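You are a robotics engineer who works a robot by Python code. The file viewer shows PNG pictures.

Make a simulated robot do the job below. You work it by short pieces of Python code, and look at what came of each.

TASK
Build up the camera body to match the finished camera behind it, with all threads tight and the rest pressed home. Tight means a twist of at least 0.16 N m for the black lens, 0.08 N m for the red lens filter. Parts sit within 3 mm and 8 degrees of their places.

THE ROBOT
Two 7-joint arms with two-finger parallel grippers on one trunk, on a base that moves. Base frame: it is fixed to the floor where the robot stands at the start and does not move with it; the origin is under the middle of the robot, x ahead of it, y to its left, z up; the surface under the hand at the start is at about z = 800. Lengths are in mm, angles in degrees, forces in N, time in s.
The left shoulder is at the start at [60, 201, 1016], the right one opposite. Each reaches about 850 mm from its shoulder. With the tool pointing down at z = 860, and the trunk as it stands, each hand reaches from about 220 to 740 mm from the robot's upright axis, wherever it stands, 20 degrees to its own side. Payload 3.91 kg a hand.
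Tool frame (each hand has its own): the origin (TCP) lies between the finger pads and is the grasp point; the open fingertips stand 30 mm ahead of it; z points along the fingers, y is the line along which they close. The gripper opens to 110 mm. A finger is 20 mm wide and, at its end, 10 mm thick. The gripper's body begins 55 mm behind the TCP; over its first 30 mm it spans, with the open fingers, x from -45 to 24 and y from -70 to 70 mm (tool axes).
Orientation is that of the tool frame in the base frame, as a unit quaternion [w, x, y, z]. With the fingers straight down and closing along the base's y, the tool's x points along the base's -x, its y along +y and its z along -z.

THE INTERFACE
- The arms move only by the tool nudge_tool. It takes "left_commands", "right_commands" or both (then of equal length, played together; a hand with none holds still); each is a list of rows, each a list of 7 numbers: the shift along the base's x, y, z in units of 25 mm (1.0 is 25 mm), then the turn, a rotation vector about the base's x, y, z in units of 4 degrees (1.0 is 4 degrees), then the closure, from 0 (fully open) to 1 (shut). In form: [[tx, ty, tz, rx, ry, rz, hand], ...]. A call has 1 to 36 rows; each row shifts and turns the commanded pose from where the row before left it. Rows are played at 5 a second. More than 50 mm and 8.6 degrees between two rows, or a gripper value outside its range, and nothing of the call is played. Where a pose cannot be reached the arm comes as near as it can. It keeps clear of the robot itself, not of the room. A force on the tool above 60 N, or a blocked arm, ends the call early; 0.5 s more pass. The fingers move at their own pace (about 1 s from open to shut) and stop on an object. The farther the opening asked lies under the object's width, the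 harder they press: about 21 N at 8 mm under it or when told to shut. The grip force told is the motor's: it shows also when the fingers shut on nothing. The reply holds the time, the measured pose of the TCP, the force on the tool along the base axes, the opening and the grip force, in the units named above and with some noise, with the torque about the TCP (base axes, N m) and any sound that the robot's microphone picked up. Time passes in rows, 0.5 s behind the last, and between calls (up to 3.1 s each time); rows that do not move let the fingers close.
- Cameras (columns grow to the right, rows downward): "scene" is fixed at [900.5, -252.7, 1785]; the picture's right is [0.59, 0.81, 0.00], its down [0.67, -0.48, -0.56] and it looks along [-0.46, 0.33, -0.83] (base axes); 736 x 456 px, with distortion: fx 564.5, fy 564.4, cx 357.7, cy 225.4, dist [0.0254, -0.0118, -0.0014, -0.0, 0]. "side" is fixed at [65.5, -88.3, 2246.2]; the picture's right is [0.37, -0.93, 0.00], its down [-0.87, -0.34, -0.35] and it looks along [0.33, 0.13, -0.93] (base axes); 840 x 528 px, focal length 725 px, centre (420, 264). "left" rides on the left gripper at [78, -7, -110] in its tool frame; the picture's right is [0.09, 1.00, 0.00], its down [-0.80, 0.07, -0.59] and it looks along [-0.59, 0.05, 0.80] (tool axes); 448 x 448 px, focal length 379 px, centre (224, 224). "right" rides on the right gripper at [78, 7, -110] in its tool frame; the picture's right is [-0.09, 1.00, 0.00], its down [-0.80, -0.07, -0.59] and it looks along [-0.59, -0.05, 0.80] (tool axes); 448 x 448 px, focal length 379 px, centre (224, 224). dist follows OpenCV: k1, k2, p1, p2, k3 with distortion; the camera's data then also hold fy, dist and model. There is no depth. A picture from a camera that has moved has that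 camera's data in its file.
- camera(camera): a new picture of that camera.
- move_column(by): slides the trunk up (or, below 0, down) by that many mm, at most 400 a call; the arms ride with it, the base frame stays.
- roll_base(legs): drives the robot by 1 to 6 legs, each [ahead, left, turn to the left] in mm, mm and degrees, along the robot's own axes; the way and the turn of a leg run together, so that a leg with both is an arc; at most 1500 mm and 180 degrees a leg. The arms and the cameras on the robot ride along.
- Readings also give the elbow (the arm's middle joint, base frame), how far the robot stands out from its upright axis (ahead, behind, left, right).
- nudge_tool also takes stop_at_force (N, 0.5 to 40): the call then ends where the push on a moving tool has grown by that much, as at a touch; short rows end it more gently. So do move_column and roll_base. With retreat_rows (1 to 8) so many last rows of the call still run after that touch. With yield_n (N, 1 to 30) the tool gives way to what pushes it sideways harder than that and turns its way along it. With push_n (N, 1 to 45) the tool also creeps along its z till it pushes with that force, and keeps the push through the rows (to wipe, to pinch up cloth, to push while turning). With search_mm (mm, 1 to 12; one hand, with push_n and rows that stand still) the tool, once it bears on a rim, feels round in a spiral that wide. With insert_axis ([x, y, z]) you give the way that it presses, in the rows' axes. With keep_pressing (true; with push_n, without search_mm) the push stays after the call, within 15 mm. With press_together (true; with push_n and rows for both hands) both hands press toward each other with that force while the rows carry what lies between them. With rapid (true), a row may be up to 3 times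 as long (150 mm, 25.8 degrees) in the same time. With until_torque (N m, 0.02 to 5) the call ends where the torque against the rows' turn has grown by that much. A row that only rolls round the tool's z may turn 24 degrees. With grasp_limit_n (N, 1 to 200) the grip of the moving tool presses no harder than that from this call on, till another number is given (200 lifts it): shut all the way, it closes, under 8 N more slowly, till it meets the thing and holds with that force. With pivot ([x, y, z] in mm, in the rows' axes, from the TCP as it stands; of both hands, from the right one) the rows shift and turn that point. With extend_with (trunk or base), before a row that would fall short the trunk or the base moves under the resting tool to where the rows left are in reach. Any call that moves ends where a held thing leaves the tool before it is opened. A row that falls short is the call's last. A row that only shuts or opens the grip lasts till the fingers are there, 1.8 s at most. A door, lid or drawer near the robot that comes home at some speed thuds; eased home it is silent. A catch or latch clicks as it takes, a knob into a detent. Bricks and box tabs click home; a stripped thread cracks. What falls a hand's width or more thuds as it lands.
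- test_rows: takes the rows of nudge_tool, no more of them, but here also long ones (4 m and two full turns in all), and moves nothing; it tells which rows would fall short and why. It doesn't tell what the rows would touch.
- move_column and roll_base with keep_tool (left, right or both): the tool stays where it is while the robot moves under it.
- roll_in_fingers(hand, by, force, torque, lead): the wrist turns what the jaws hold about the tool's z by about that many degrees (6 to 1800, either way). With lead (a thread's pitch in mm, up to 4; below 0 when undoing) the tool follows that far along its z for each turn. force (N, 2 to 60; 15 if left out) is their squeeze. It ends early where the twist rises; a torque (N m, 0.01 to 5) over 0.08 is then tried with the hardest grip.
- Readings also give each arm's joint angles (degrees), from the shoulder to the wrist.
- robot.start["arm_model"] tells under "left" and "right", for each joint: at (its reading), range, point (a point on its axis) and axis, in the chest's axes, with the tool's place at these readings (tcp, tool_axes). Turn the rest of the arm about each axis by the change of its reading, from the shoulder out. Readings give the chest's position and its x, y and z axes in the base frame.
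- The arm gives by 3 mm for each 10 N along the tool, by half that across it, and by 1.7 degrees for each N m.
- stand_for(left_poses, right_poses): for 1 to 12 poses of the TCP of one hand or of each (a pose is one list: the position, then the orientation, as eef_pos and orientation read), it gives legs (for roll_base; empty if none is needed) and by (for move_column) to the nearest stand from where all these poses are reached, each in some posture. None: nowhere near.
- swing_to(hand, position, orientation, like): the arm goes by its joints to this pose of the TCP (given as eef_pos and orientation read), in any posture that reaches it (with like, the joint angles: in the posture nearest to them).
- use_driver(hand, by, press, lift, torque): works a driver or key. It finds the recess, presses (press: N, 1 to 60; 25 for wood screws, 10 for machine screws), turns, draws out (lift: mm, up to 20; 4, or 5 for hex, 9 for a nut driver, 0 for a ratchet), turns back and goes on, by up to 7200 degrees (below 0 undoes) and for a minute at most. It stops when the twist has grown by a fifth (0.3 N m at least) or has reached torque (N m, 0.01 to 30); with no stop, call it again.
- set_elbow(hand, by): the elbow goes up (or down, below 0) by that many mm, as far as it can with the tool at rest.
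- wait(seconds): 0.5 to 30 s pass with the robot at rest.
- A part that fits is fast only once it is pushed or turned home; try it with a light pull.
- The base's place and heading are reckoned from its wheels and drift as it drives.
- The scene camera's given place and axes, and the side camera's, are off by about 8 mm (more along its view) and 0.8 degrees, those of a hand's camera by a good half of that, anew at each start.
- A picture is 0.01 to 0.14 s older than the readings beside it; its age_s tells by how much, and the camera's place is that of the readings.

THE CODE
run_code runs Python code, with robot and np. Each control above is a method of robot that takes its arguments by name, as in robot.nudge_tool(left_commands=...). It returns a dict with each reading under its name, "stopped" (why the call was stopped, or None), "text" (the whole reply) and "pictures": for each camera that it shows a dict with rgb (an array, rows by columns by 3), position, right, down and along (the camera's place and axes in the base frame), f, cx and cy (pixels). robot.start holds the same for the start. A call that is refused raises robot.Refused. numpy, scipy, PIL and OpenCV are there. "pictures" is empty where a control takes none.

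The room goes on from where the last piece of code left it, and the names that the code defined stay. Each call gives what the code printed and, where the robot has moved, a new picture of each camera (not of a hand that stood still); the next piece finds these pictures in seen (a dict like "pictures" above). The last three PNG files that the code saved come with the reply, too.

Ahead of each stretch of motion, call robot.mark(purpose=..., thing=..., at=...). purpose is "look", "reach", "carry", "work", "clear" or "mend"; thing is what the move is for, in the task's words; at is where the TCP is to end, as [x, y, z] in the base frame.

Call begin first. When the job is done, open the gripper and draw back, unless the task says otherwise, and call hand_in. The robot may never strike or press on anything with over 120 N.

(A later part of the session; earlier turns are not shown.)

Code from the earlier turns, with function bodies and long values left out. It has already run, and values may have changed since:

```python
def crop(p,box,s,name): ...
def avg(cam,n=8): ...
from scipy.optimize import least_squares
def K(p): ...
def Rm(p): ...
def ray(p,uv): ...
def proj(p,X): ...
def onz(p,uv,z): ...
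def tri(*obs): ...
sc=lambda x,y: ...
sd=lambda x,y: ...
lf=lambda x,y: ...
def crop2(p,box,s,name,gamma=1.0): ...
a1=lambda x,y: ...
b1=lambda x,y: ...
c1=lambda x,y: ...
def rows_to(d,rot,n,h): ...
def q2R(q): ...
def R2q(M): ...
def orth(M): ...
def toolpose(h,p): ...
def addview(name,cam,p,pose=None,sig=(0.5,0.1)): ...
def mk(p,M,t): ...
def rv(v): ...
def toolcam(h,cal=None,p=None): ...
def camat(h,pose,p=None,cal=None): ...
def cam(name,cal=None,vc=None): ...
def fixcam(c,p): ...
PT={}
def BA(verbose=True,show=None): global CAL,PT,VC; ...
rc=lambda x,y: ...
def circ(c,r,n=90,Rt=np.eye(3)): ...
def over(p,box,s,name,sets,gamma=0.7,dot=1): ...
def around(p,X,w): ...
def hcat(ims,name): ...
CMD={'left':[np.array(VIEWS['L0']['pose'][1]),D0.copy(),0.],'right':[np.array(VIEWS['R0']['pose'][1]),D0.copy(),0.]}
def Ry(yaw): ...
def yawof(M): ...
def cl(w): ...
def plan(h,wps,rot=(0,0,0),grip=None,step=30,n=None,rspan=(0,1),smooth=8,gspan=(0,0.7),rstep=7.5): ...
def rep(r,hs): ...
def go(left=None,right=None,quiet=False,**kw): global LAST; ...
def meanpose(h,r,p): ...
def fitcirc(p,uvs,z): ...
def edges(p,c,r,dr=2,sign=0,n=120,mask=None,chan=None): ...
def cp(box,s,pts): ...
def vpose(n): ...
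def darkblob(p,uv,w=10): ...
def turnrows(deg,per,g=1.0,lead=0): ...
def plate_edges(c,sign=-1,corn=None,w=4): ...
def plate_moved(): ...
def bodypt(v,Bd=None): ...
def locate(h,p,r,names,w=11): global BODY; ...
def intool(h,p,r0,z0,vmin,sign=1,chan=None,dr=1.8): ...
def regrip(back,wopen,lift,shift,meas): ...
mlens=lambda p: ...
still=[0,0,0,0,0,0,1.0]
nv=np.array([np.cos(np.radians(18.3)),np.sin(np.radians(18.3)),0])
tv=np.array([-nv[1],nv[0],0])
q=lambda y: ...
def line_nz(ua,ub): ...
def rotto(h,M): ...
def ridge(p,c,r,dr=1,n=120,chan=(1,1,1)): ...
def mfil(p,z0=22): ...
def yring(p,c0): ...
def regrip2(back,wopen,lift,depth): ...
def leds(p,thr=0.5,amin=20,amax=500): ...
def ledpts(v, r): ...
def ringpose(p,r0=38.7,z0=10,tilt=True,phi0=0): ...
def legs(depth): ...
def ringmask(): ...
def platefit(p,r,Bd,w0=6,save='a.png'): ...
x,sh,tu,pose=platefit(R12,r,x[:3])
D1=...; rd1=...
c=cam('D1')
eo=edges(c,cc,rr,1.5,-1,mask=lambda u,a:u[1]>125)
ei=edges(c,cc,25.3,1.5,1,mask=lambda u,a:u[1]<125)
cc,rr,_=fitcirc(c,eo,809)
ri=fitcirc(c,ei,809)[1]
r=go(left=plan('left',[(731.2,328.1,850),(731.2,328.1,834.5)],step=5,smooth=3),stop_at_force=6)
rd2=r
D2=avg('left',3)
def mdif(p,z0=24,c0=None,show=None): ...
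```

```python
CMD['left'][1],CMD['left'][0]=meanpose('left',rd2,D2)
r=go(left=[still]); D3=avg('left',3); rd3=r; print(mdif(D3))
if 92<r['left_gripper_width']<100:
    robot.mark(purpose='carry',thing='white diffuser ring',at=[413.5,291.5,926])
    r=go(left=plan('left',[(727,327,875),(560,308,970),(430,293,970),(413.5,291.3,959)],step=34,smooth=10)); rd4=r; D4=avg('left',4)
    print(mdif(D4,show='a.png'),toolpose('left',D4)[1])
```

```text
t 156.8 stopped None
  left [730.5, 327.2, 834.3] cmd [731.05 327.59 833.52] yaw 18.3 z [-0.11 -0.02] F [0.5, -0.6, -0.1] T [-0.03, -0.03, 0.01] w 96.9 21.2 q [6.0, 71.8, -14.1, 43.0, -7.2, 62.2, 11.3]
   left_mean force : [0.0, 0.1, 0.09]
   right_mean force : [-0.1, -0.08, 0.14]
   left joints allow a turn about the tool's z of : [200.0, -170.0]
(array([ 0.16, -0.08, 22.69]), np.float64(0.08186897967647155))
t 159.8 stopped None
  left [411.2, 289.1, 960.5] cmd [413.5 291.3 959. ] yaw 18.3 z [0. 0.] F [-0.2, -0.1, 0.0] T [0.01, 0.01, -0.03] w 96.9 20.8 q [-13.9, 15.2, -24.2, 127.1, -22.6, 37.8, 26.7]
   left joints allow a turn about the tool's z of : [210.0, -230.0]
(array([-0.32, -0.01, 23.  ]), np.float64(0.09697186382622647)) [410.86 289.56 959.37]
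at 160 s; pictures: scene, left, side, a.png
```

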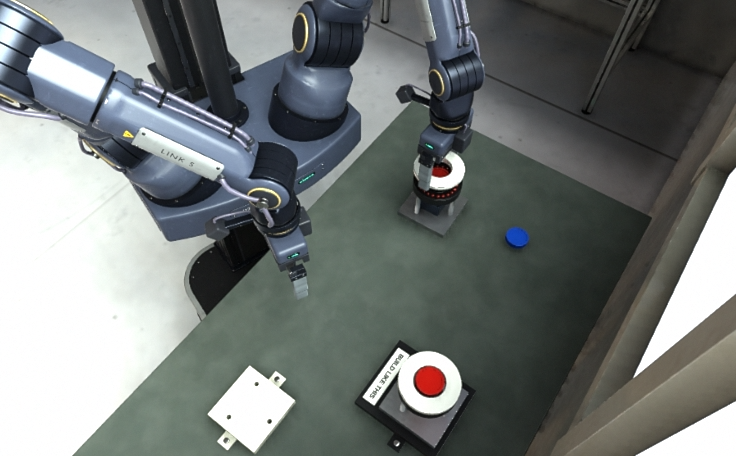

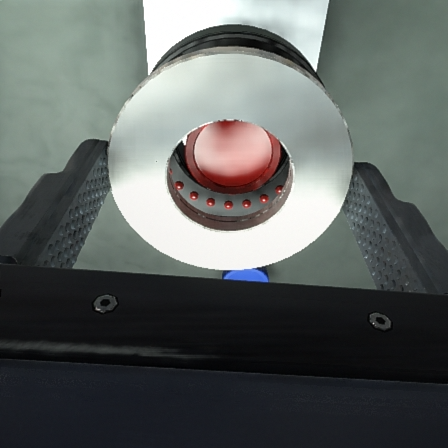

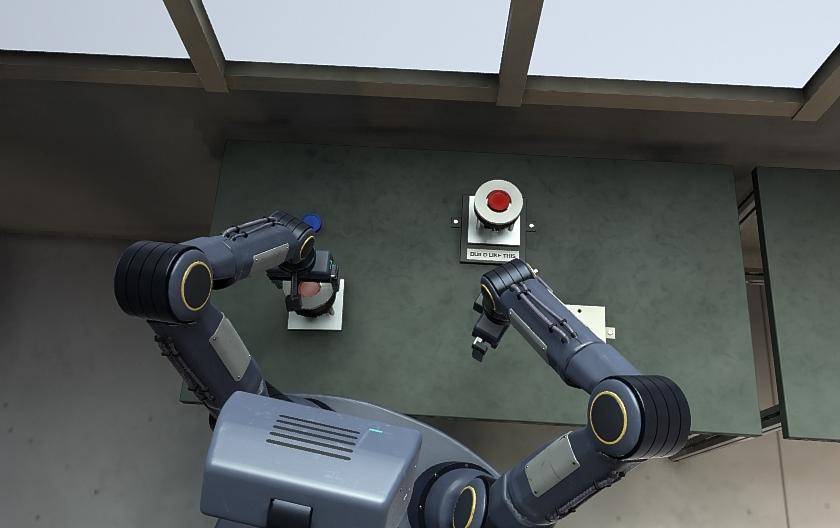

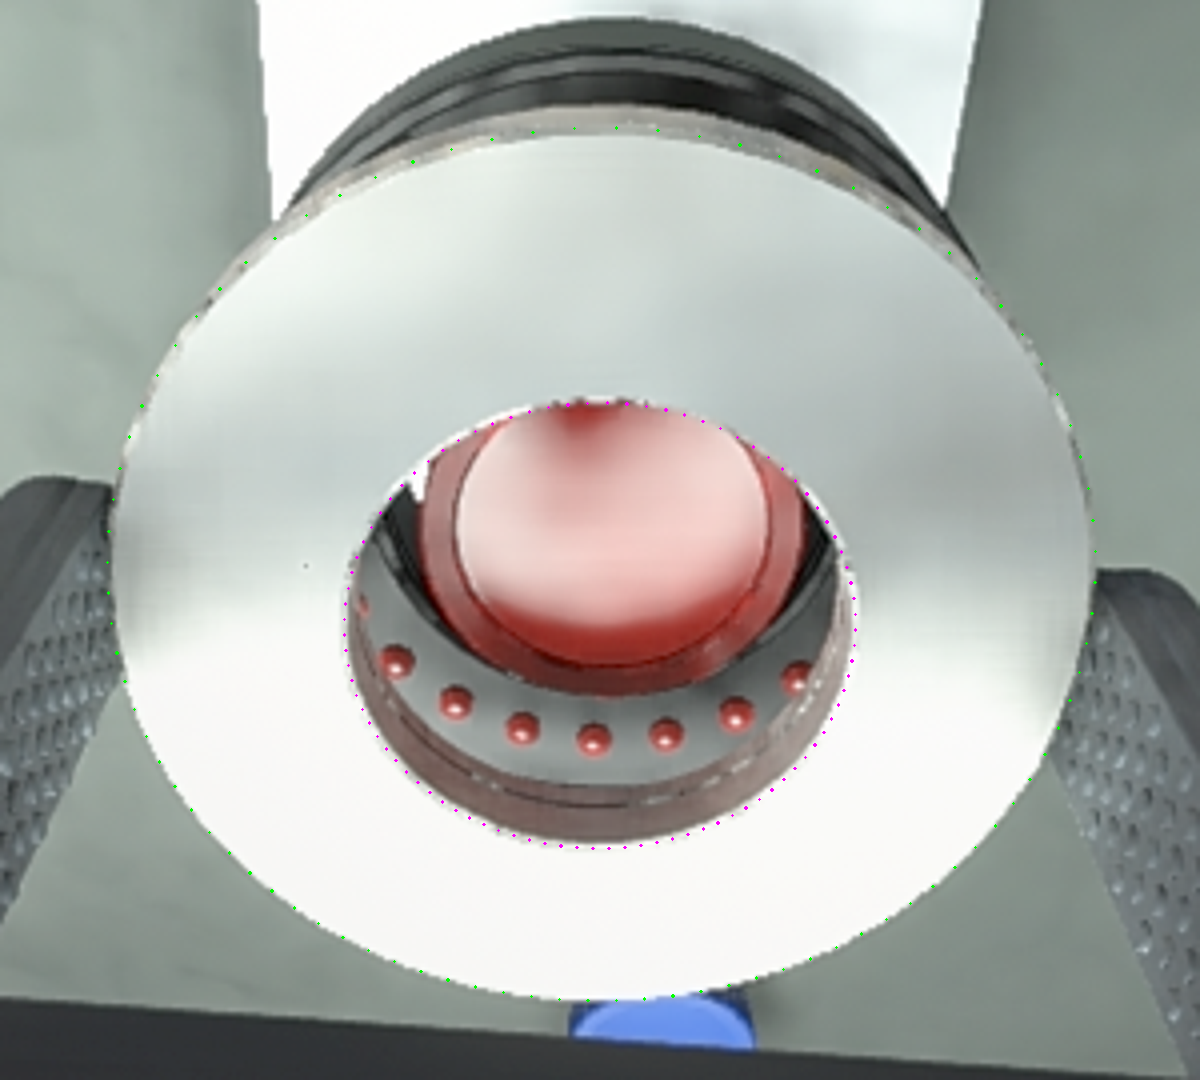

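```python
c=toolcam('left',p=D4); bx=(80,20)
g=fitcirc(c,cp(bx,4,[(456,525),(770,525),(612,666),(480,445),(745,445)]),52.5); print(g)
U=cp(bx,4,[(396,662),(456,703),(523,729),(594,740),(666,735),(737,715)])
def f(v):
    a=np.radians(180+v[3]+15*np.array([3,2,1,0,-1,-2])); X=np.c_[38.7*np.cos(a),38.7*np.sin(a),0*a]+v[:3]
    e=onz(c,cp(bx,4,[(620,50),(450,90),(790,92)]),v[2]+0.5)
    return np.r_[(proj(c,X)-U).ravel(),2*(np.hypot(*(e[:,:2]-v[:2]).T)-49)]
s=least_squares(f,[0,0,66,0]); print(s.x,s.fun)
def mgroove(p,c0,vmin=0):
    c=toolcam('left',p=p); cc=np.array(c0,float)
    for d in (1.5,0.8):
        e=ridge(c,cc,18.36,d); e=e[e[:,1]>vmin]; cc,rr,er=fitcirc(c,e,c0[2])
    return cc,rr,er
g=mgroove(D4,g[0],132); print(g)
over(c,(80,20,380,290),4,'a.png',[circ(g[0],g[1]),circ(g[0],22.66),circ(g[0]+[0,0,13.5],49),circ(g[0]+[0,0,13.5],38.7),circ(g[0]+[0,0,13.5+18],49)],0.7,1.2)
```

```text
(array([-1.7 ,  1.76, 52.5 ]), np.float64(18.381782756451017), np.float64(0.06945015487031014))
[-2.51  1.84 67.32 -2.38] [ 0.37  0.02  0.13 -0.02  0.05  0.04  0.03  0.02 -0.03  0.1  -0.45  0.05  0.49 -0.51 -0.24]
(array([-1.77,  1.69, 52.5 ]), np.float64(18.47492282581654), np.float64(0.07530439444274606))
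at 160 s; pictures: a.png
```

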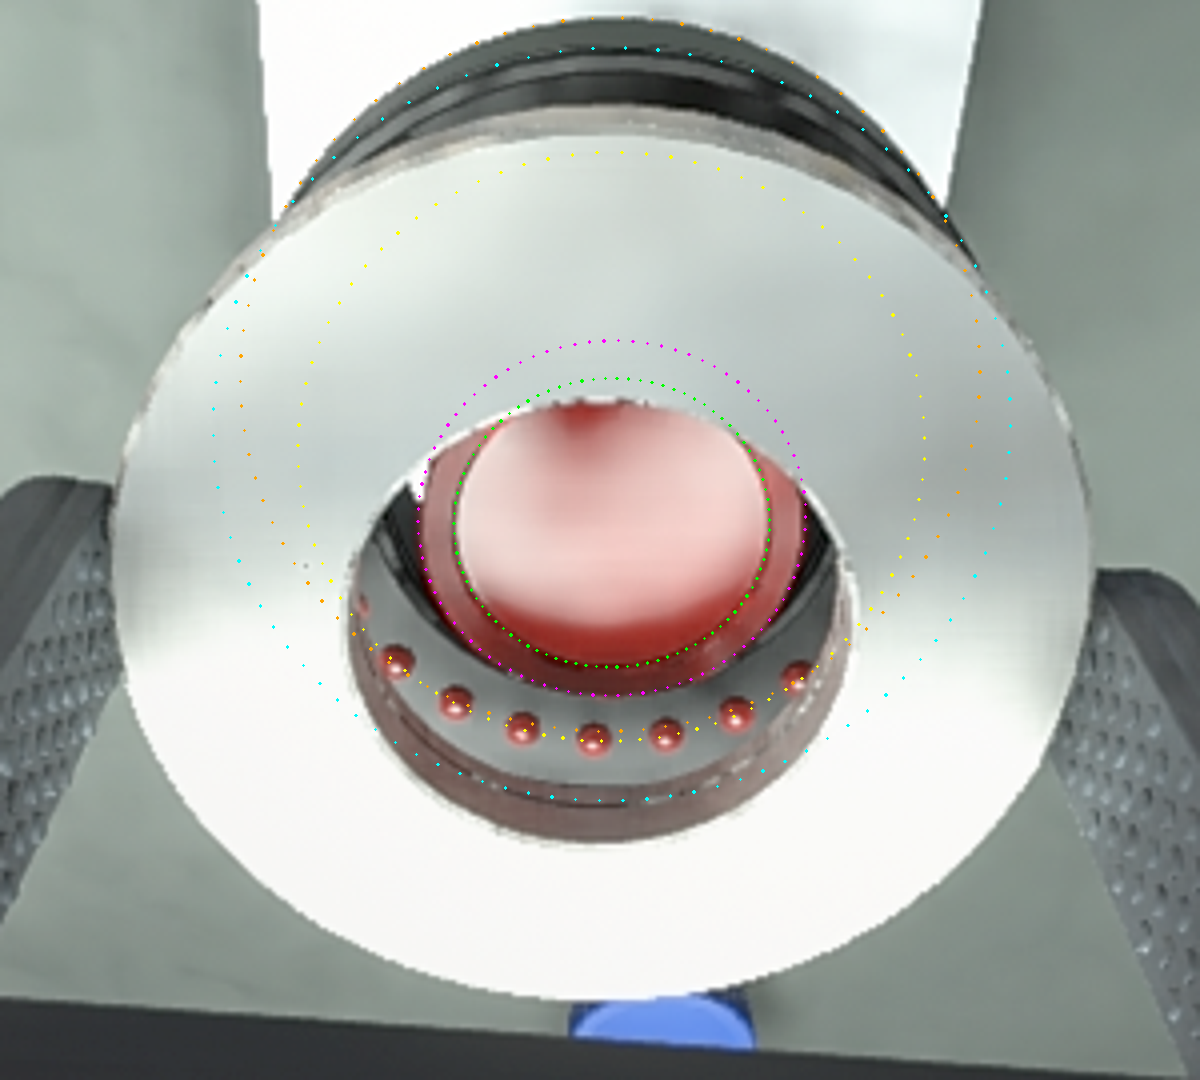

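```python
CMD['left'][1],CMD['left'][0]=meanpose('left',rd4,D4); p0=CMD['left'][0].copy()
r=go(left=plan('left',[p0+[0.7,1.6,-8],p0+[0.7,1.6,-26]],step=4.5,smooth=2),stop_at_force=3); rd5=r; D5=avg('left',4)
print(mdif(D5),toolpose('left',D5)[1])
zt=meanpose('left',r,D5)[1][2]-907.5
g=mgroove(D5,[0,0,zt],128); print(g); c=toolcam('left',p=D5)
over(c,(130,90,330,260),6,'a.png',[circ(g[0],g[1]),circ(g[0],22.66),circ([-0.1,0,22.9],25.7)],0.7,1.2)
```

```text
t 161.8 stopped None
  left [414.4, 294.0, 932.5] cmd [411.73 290.93 933.94] yaw 18.3 z [-0.13  0.09] F [-0.3, 0.4, -0.5] T [0.0, 0.01, -0.01] w 96.9 20.7 q [-11.1, 20.3, -24.4, 127.4, -22.1, 31.7, 25.3]
   left joints allow a turn about the tool's z of : [220.0, -230.0]
(array([-0.46, -0.04, 23.14]), np.float64(0.0856833700905959)) [415.25 292.96 932.64]
(array([ 1.19, -0.91, 25.07]), np.float64(18.468192399216832), np.float64(0.052337059877753944))
at 162 s; pictures: scene, left, side, a.png
```

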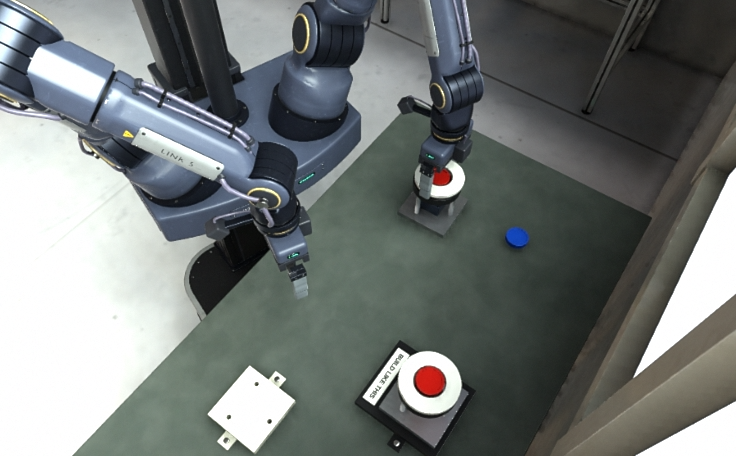

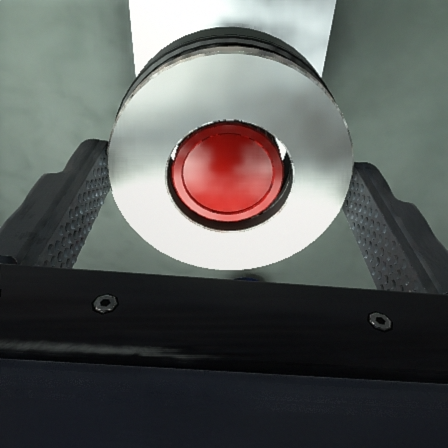

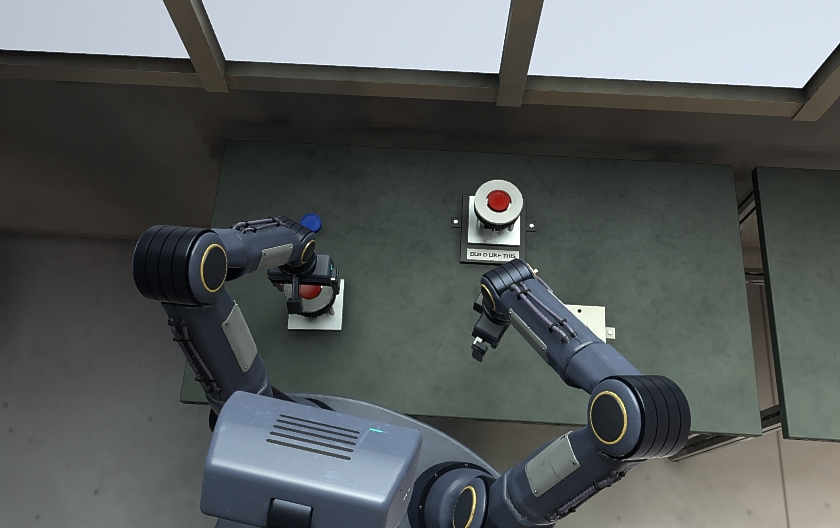

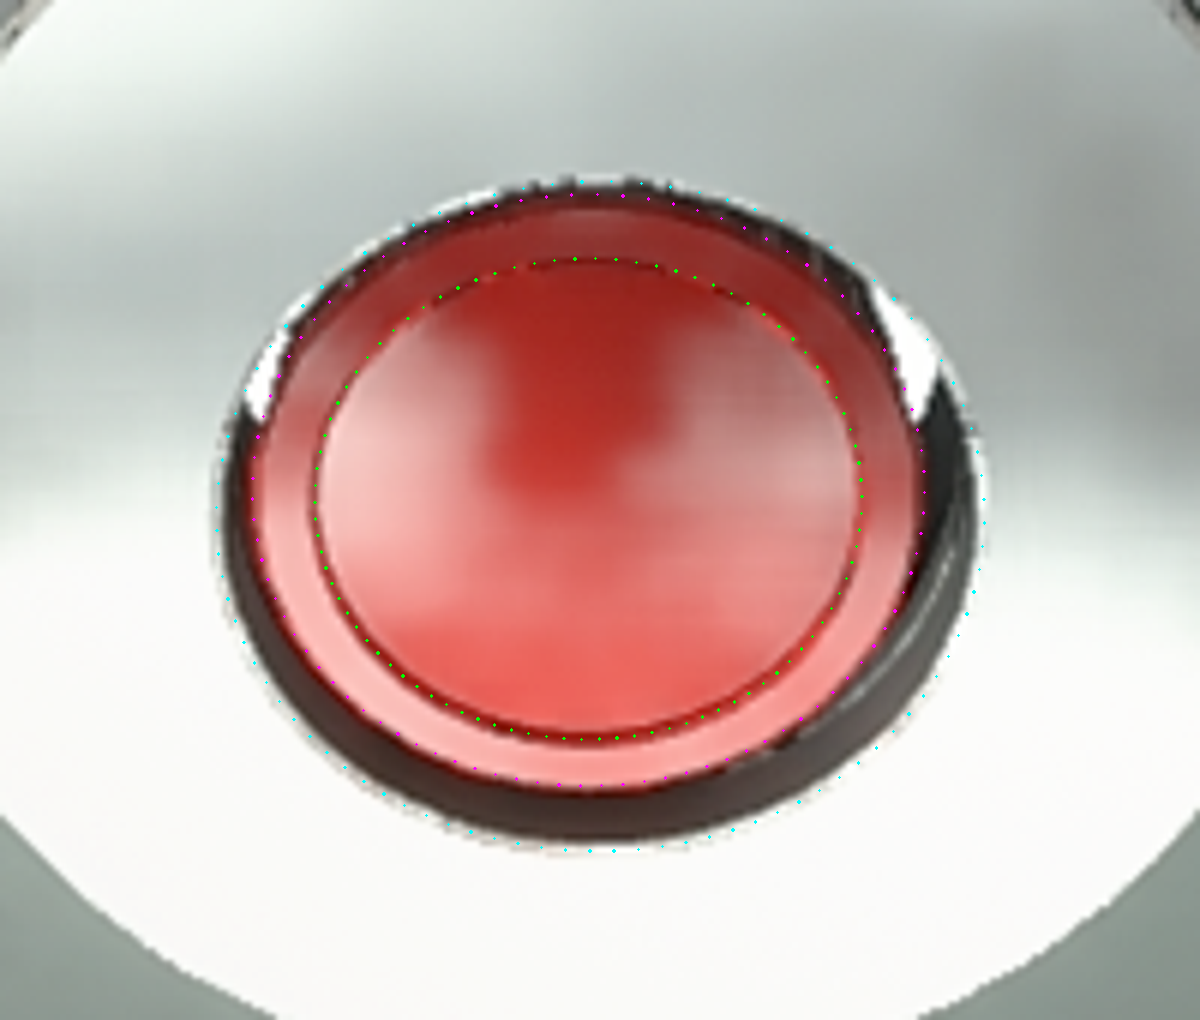

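```python
CMD['left'][1],CMD['left'][0]=meanpose('left',rd5,D5); p0=CMD['left'][0].copy()
r=go(left=plan('left',[p0+[-0.65,-0.85,-1.5],p0+[-0.65,-0.85,-11]],step=1.3,smooth=0.5),stop_at_force=5); rd6=r; D6=avg('left',4)
def dstate(p,r):
    print(mdif(p),toolpose('left',p)[1]); zt=meanpose('left',r,p)[1][2]-907.5
    g=mgroove(p,[0,0,zt],128); g=mgroove(p,g[0],128); c=toolcam('left',p=p); o=np.array(c['position']); print(g,'by radius',o+(g[0]-o)*18.46/g[1])
    over(c,(90,20,370,280),4,'a.png',[circ(g[0],g[1]),circ(g[0],22.66),circ([-0.1,0,22.9],25.7),circ([-0.1,0,22.9],49)],0.7,1.2)
dstate(D6,r)
```

```text
t 163.9 stopped stopped in row 8 (left hand): the force on the tool changed by as much as was asked; the commanded pose now lies on the row's line, as far along as the tool got
  left [415.2, 292.1, 929.2] cmd [414.18 292.63 921.57] yaw 18.3 z [-0.32 -0.17] F [-2.7, -1.7, 0.2] T [-0.02, 0.08, -0.01] w 96.9 20.3 q [-10.9, 20.9, -24.2, 127.3, -21.9, 31.4, 25.2]
   left joints allow a turn about the tool's z of : [220.0, -230.0]
   stopped in row 8 (left hand) : the force on the tool changed by as much as was asked; the commanded pose now lies on the row's line, as far along as the tool got
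(array([ 2.24, -0.34, 19.01]), np.float64(0.27902557061602096)) [415.28 291.58 930.82]
(array([ 0.42, -0.19, 22.51]), np.float64(18.414385775348638), np.float64(0.08351980222959732)) by radius [ 0.23 -0.17 22.84]
at 164 s; pictures: scene, side, a.png
```

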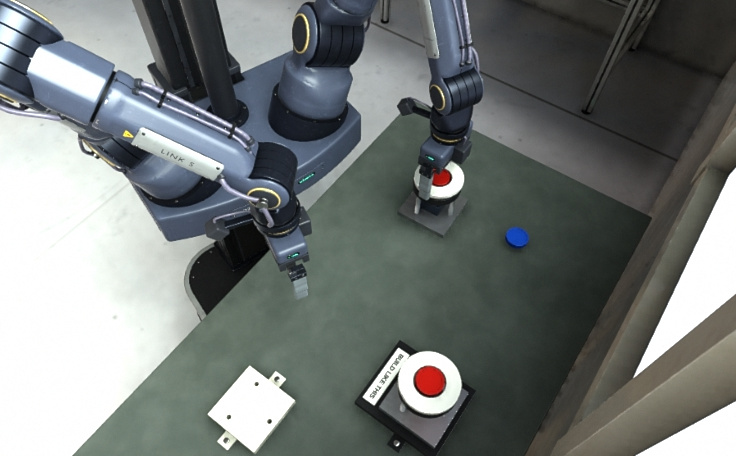

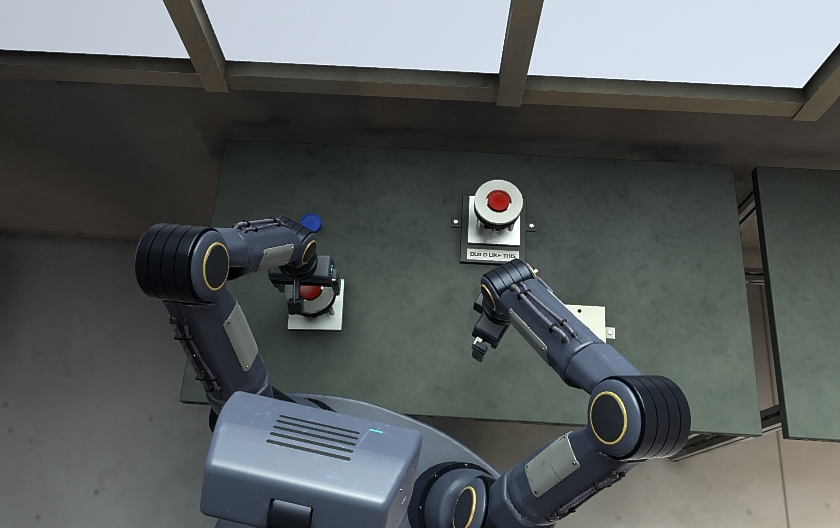

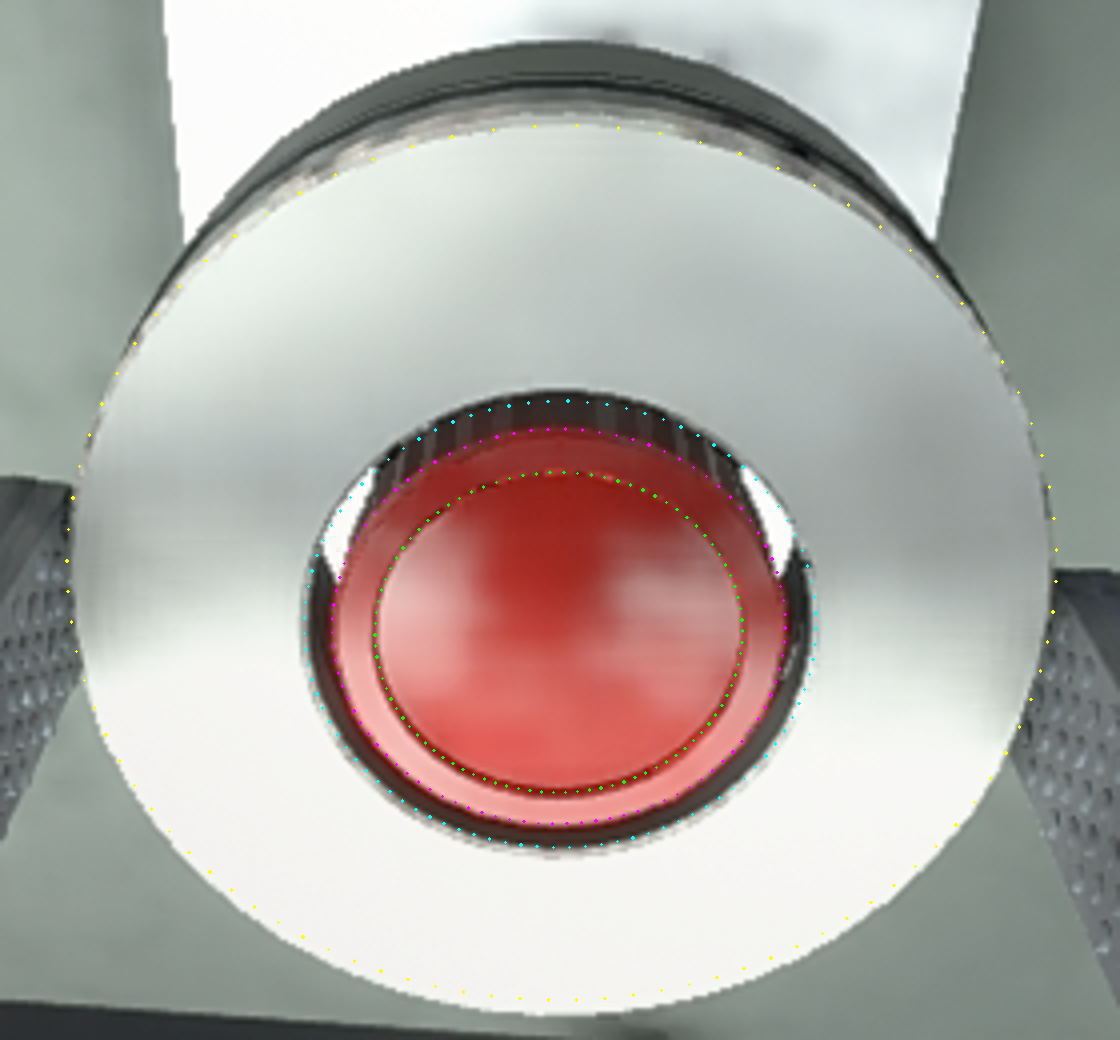

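```python
def mdif2(p,c0=(0,0,23,0,0)):
    c=toolcam('left',p=p); v=np.array(c0,float)
    def loc(v): M=rv([v[3],v[4],0]); return mk(c,Rm(c)@M,M.T@(c['position']-v[:3]))
    for d in (3.5,1.2):
        q=loc(v); eo=edges(q,[0,0,0],49,d,-1,mask=lambda u,a:(100<a<260)); ei=edges(q,[0,0,0],25.6,min(d,2),1,mask=lambda u,a:a<45 or a>315)
        def f(v):
            q=loc(v); return np.r_[np.hypot(*onz(q,eo,0)[:,:2].T)-49,np.hypot(*onz(q,ei,0)[:,:2].T)-25.6,v[3]*0.5]
        s=least_squares(f,v,loss='soft_l1',f_scale=0.1); v=s.x
    return v,np.median(np.abs(s.fun)).round(3)
for p in (D3,D5,D6): print(mdif2(p))
robot.mark(purpose='work',thing='white diffuser ring',at=[414.3,291.4,925])
r=go(left=[[-0.7/25,-0.4/25,0,0,0,0,1.0]]+[[0,0,-1/25,0,0,0,1.0]]*3+[still]*2); D7=avg('left',3); dstate(D7,r); print(mdif2(D7))
```

```text
(array([-0.06,  0.04, 23.26,  0.04, -0.54]), np.float64(0.069))
(array([-0.29, -0.12, 23.07, -0.16, -0.15]), np.float64(0.084))
(array([ 0.29, -0.32, 23.12, -0.65, -3.91]), np.float64(0.085))
t 165.1 stopped None
  left [414.9, 291.7, 928.9] cmd [413.48 292.23 918.57] yaw 18.3 z [ 0.15 -0.21] F [-2.0, 1.3, 8.0] T [-0.11, -0.02, 0.04] w 96.9 20.8 q [-10.9, 20.9, -24.3, 127.6, -22.0, 30.8, 25.3]
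   left_mean force : [-1.96, 0.94, 7.42]
   right_mean force : [0.11, 0.05, -0.07]
   left joints allow a turn about the tool's z of : [220.0, -230.0]
(array([ 2.2 , -0.36, 19.03]), np.float64(0.24782695501117047)) [415.7  291.18 929.78]
(array([ 0.79,  0.14, 21.84]), np.float64(18.4785141114092), np.float64(0.07125052195465997)) by radius [ 0.86  0.13 21.71]
(array([ 0.26, -0.3 , 23.16, -0.64, -3.93]), np.float64(0.079))
at 165 s; pictures: scene, side, a.png
```

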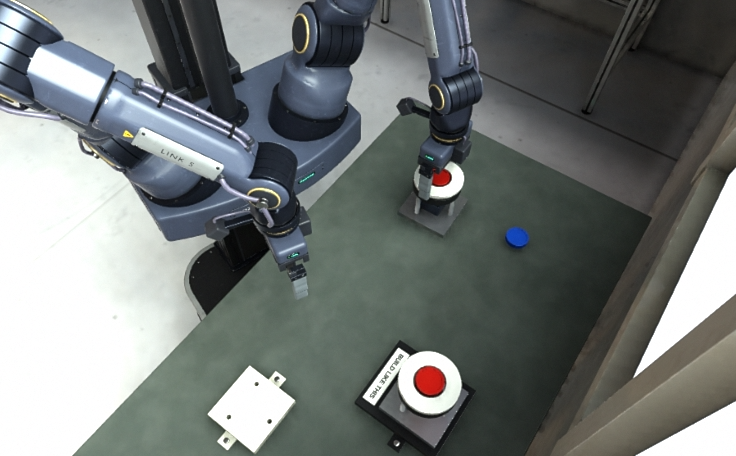

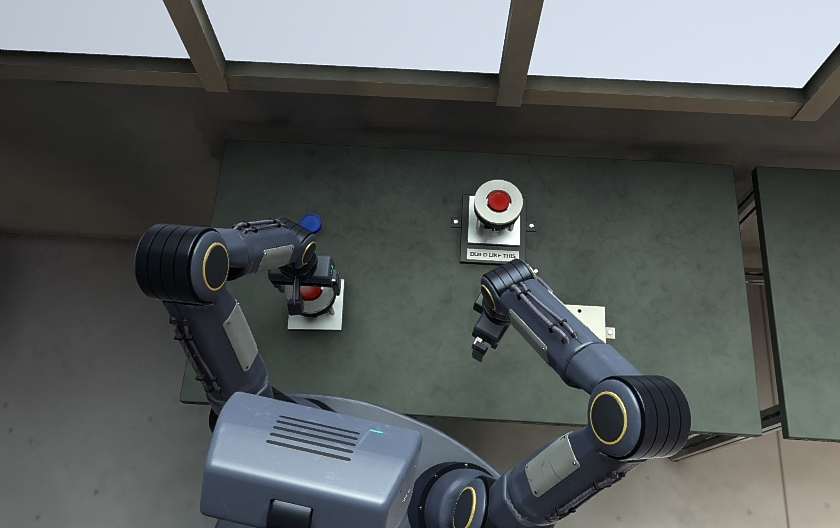

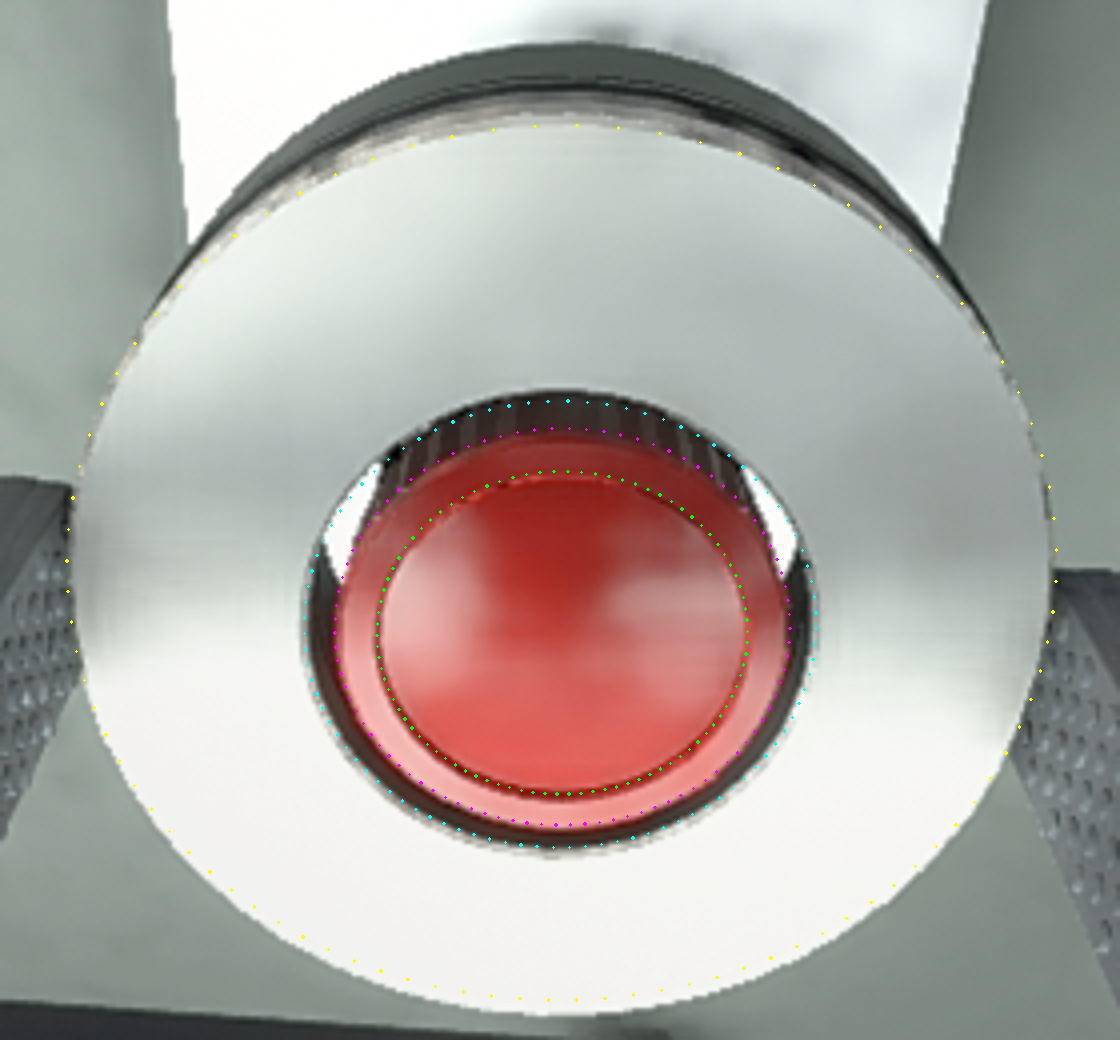

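```python
d=-1.5*nv+0.3*tv
r=go(left=[[d[0]/50,d[1]/50,1.0/25,0,0,0,1.0]]*2+[still]+[[0,0,-1/25,0,0,0,1.0]]*3+[still]*2); D8=avg('left',3); dstate(D8,r); print(mdif2(D8))
```

```text
t 166.8 stopped None
  left [413.5, 292.3, 926.1] cmd [411.96 292.04 917.57] yaw 18.3 z [ 0.15 -0.21] F [2.9, -0.1, 4.1] T [-0.11, -0.09, 0.02] w 96.9 20.9 q [-10.9, 21.0, -24.5, 128.3, -22.3, 29.9, 25.5]
   left_mean force : [3.86, -0.84, 3.88]
   right_mean force : [-0.1, -0.39, 0.18]
   left joints allow a turn about the tool's z of : [220.0, -230.0]
   heard : snap
(array([ 0.11, -0.02, 22.66]), np.float64(0.11675520269260176)) [414.14 291.24 926.5 ]
(array([-0.36, -0.13, 18.8 ]), np.float64(18.435563592425275), np.float64(0.07240012006439223)) by radius [-0.46 -0.12 18.97]
(array([ 0.06,  0.01, 22.86,  0.11, -0.24]), np.float64(0.068))
at 167 s; pictures: scene, side, a.png
```

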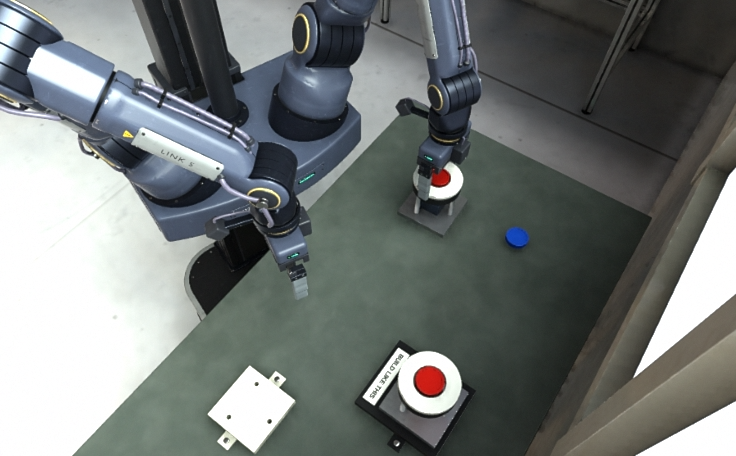

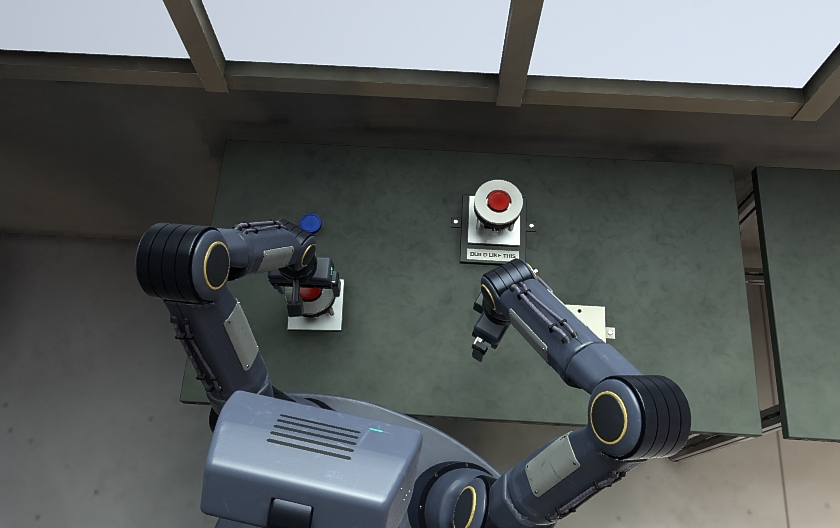

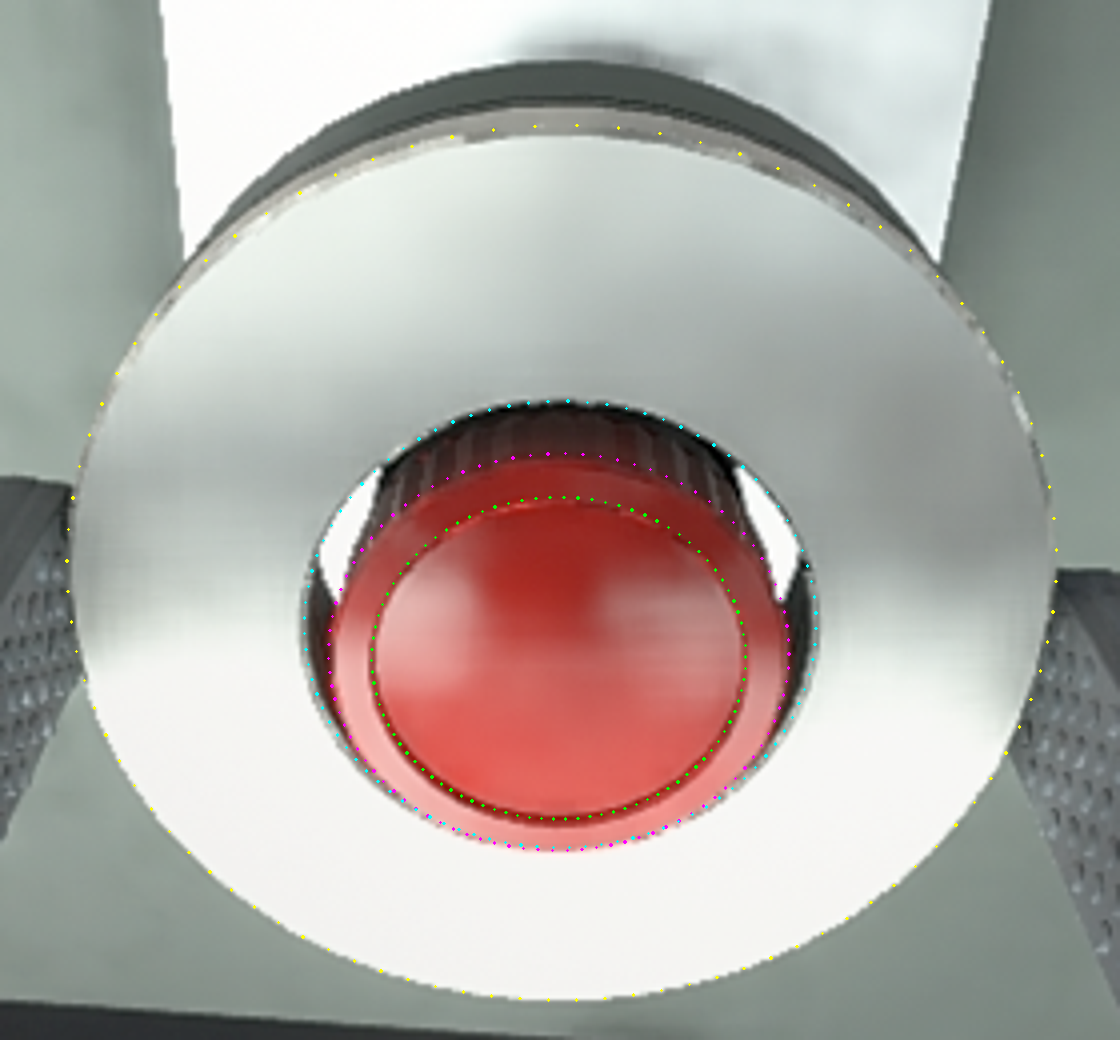

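```python
r=go(left=[[0.2/25,0,-1/25,0,0,0,1.0]]*3+[still]*2); D9=avg('left',3); dstate(D9,r); print(mdif2(D9))
r=go(left=[[0.1/25,0,1.6/25,0,0,0,1.0]]*4+[still]*2); D10=avg('left',3); dstate(D10,r); print(mdif2(D10))
```

```text
t 167.9 stopped None
  left [413.6, 292.2, 926.1] cmd [412.56 292.04 914.57] yaw 18.3 z [ 0.15 -0.21] F [1.1, 1.1, 11.6] T [-0.05, -0.12, 0.02] w 96.9 20.7 q [-10.8, 21.1, -24.5, 128.1, -22.2, 29.9, 25.4]
   left_mean force : [0.9, 0.23, 11.47]
   right_mean force : [-0.24, 0.0, -0.32]
   left joints allow a turn about the tool's z of : [230.0, -230.0]
(array([ 0.09,  0.01, 22.67]), np.float64(0.11428250539803742)) [414.2  291.25 926.47]
(array([-0.29, -0.1 , 18.79]), np.float64(18.45421839687654), np.float64(0.078754259896888)) by radius [-0.32 -0.1  18.83]
(array([ 0.08,  0.03, 22.82,  0.11, -0.23]), np.float64(0.081))
t 169.8 stopped None
  left [413.5, 290.7, 928.1] cmd [412.96 292.04 920.97] yaw 18.2 z [-0.13  0.1 ] F [-0.2, 0.5, 0.1] T [0.06, -0.02, -0.02] w 96.9 20.7 q [-11.5, 21.0, -24.5, 128.0, -22.4, 30.6, 26.1]
   left_mean force : [-0.01, 0.77, -0.79]
   right_mean force : [0.21, -0.12, -0.05]
   left joints allow a turn about the tool's z of : [220.0, -230.0]
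   heard : pop
(array([-0.04,  0.02, 22.68]), np.float64(0.13484366904672385)) [412.4  290.46 928.99]
(array([-0.72,  0.75, 21.04]), np.float64(18.438222136835513), np.float64(0.05943575148153002)) by radius [-0.82  0.76 21.2 ]
(array([-0.04,  0.11, 22.81,  0.22, -0.15]), np.float64(0.107))
at 170 s; pictures: scene, side, a.png
```

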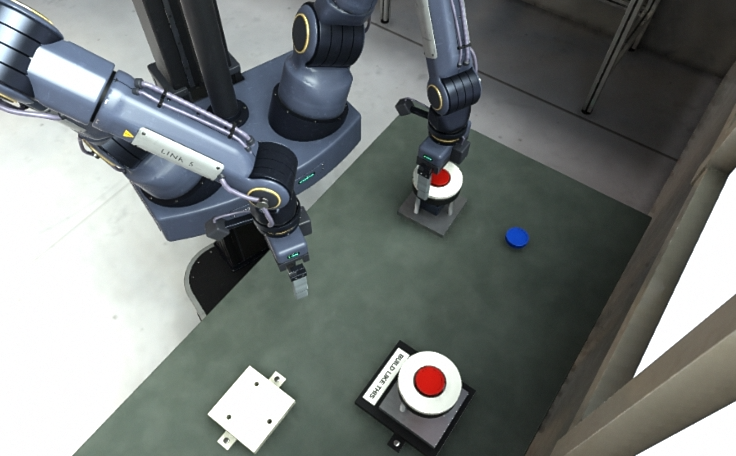

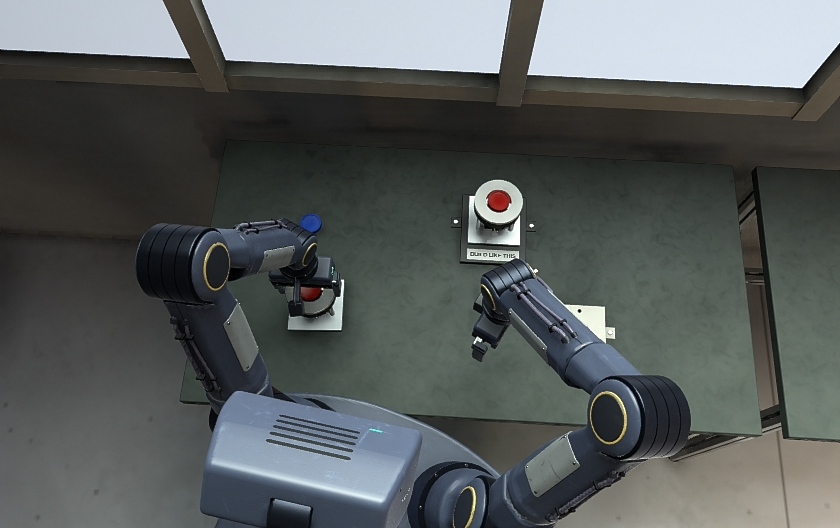

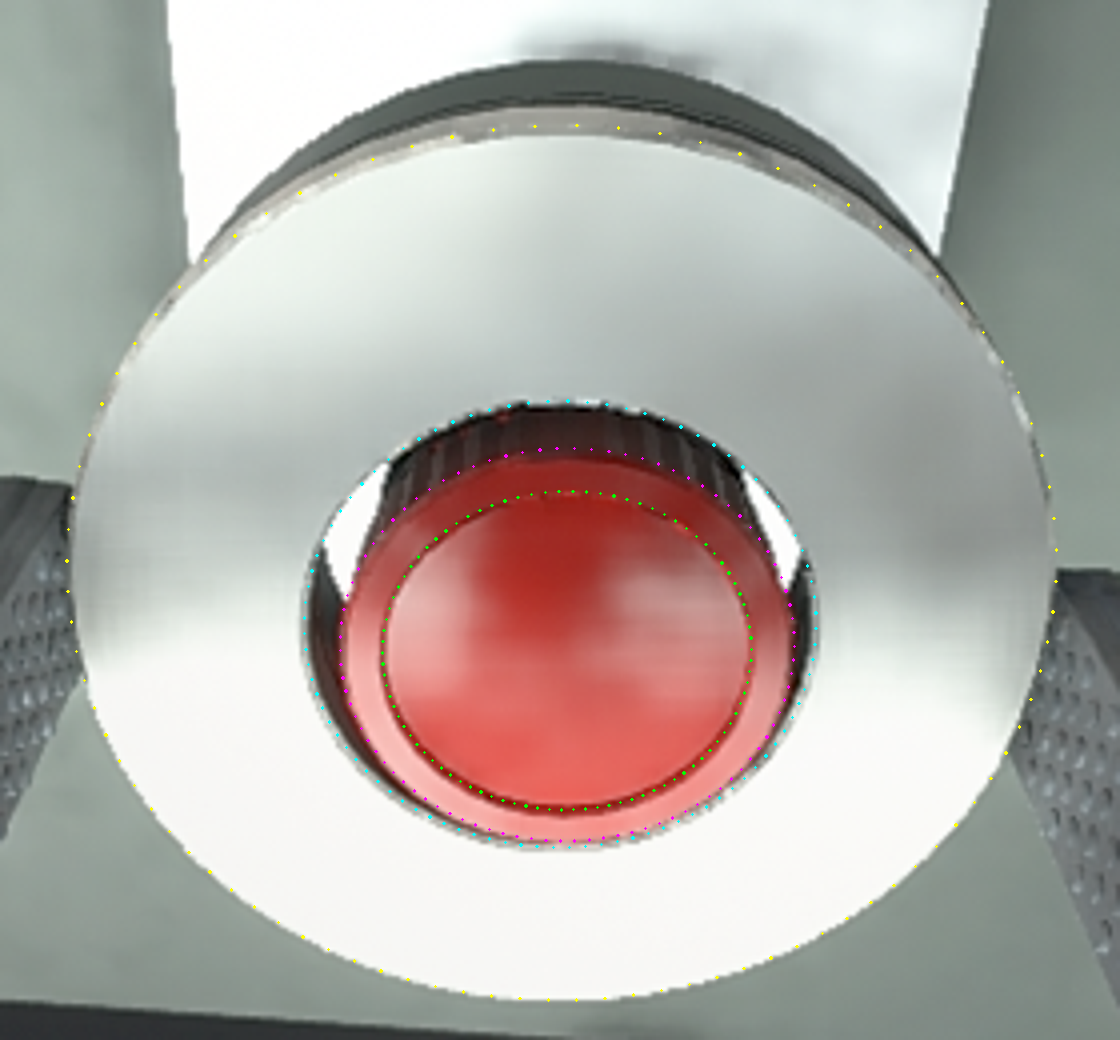

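```python
robot.mark(purpose='work',thing='white diffuser ring',at=[413.9,291.7,926.3])
d=0.3*nv+0.6*tv
r=go(left=[[d[0]/75,d[1]/75,2.7/25,0,0,0,1.0]]*3); D11=avg('left',3); dstate(D11,r); print(mdif2(D11))
```

```text
t 170.7 stopped None
  left [411.7, 291.6, 937.0] cmd [413.06 292.71 929.07] yaw 18.2 z [0. 0.] F [0.1, -0.3, -1.2] T [0.05, 0.02, 0.01] w 96.9 20.9 q [-11.8, 19.3, -24.5, 127.9, -22.4, 32.4, 25.8]
   left joints allow a turn about the tool's z of : [220.0, -230.0]
(array([-0.55, -0.05, 23.15]), np.float64(0.08237344936264179)) [411.9  292.04 936.09]
(array([-1.54, -0.32, 29.04]), np.float64(18.524665233623416), np.float64(0.07532117999586774)) by radius [-1.26 -0.34 28.56]
(array([-0.37, -0.12, 23.05, -0.2 , -0.11]), np.float64(0.068))
at 171 s; pictures: scene, left, side, a.png
```

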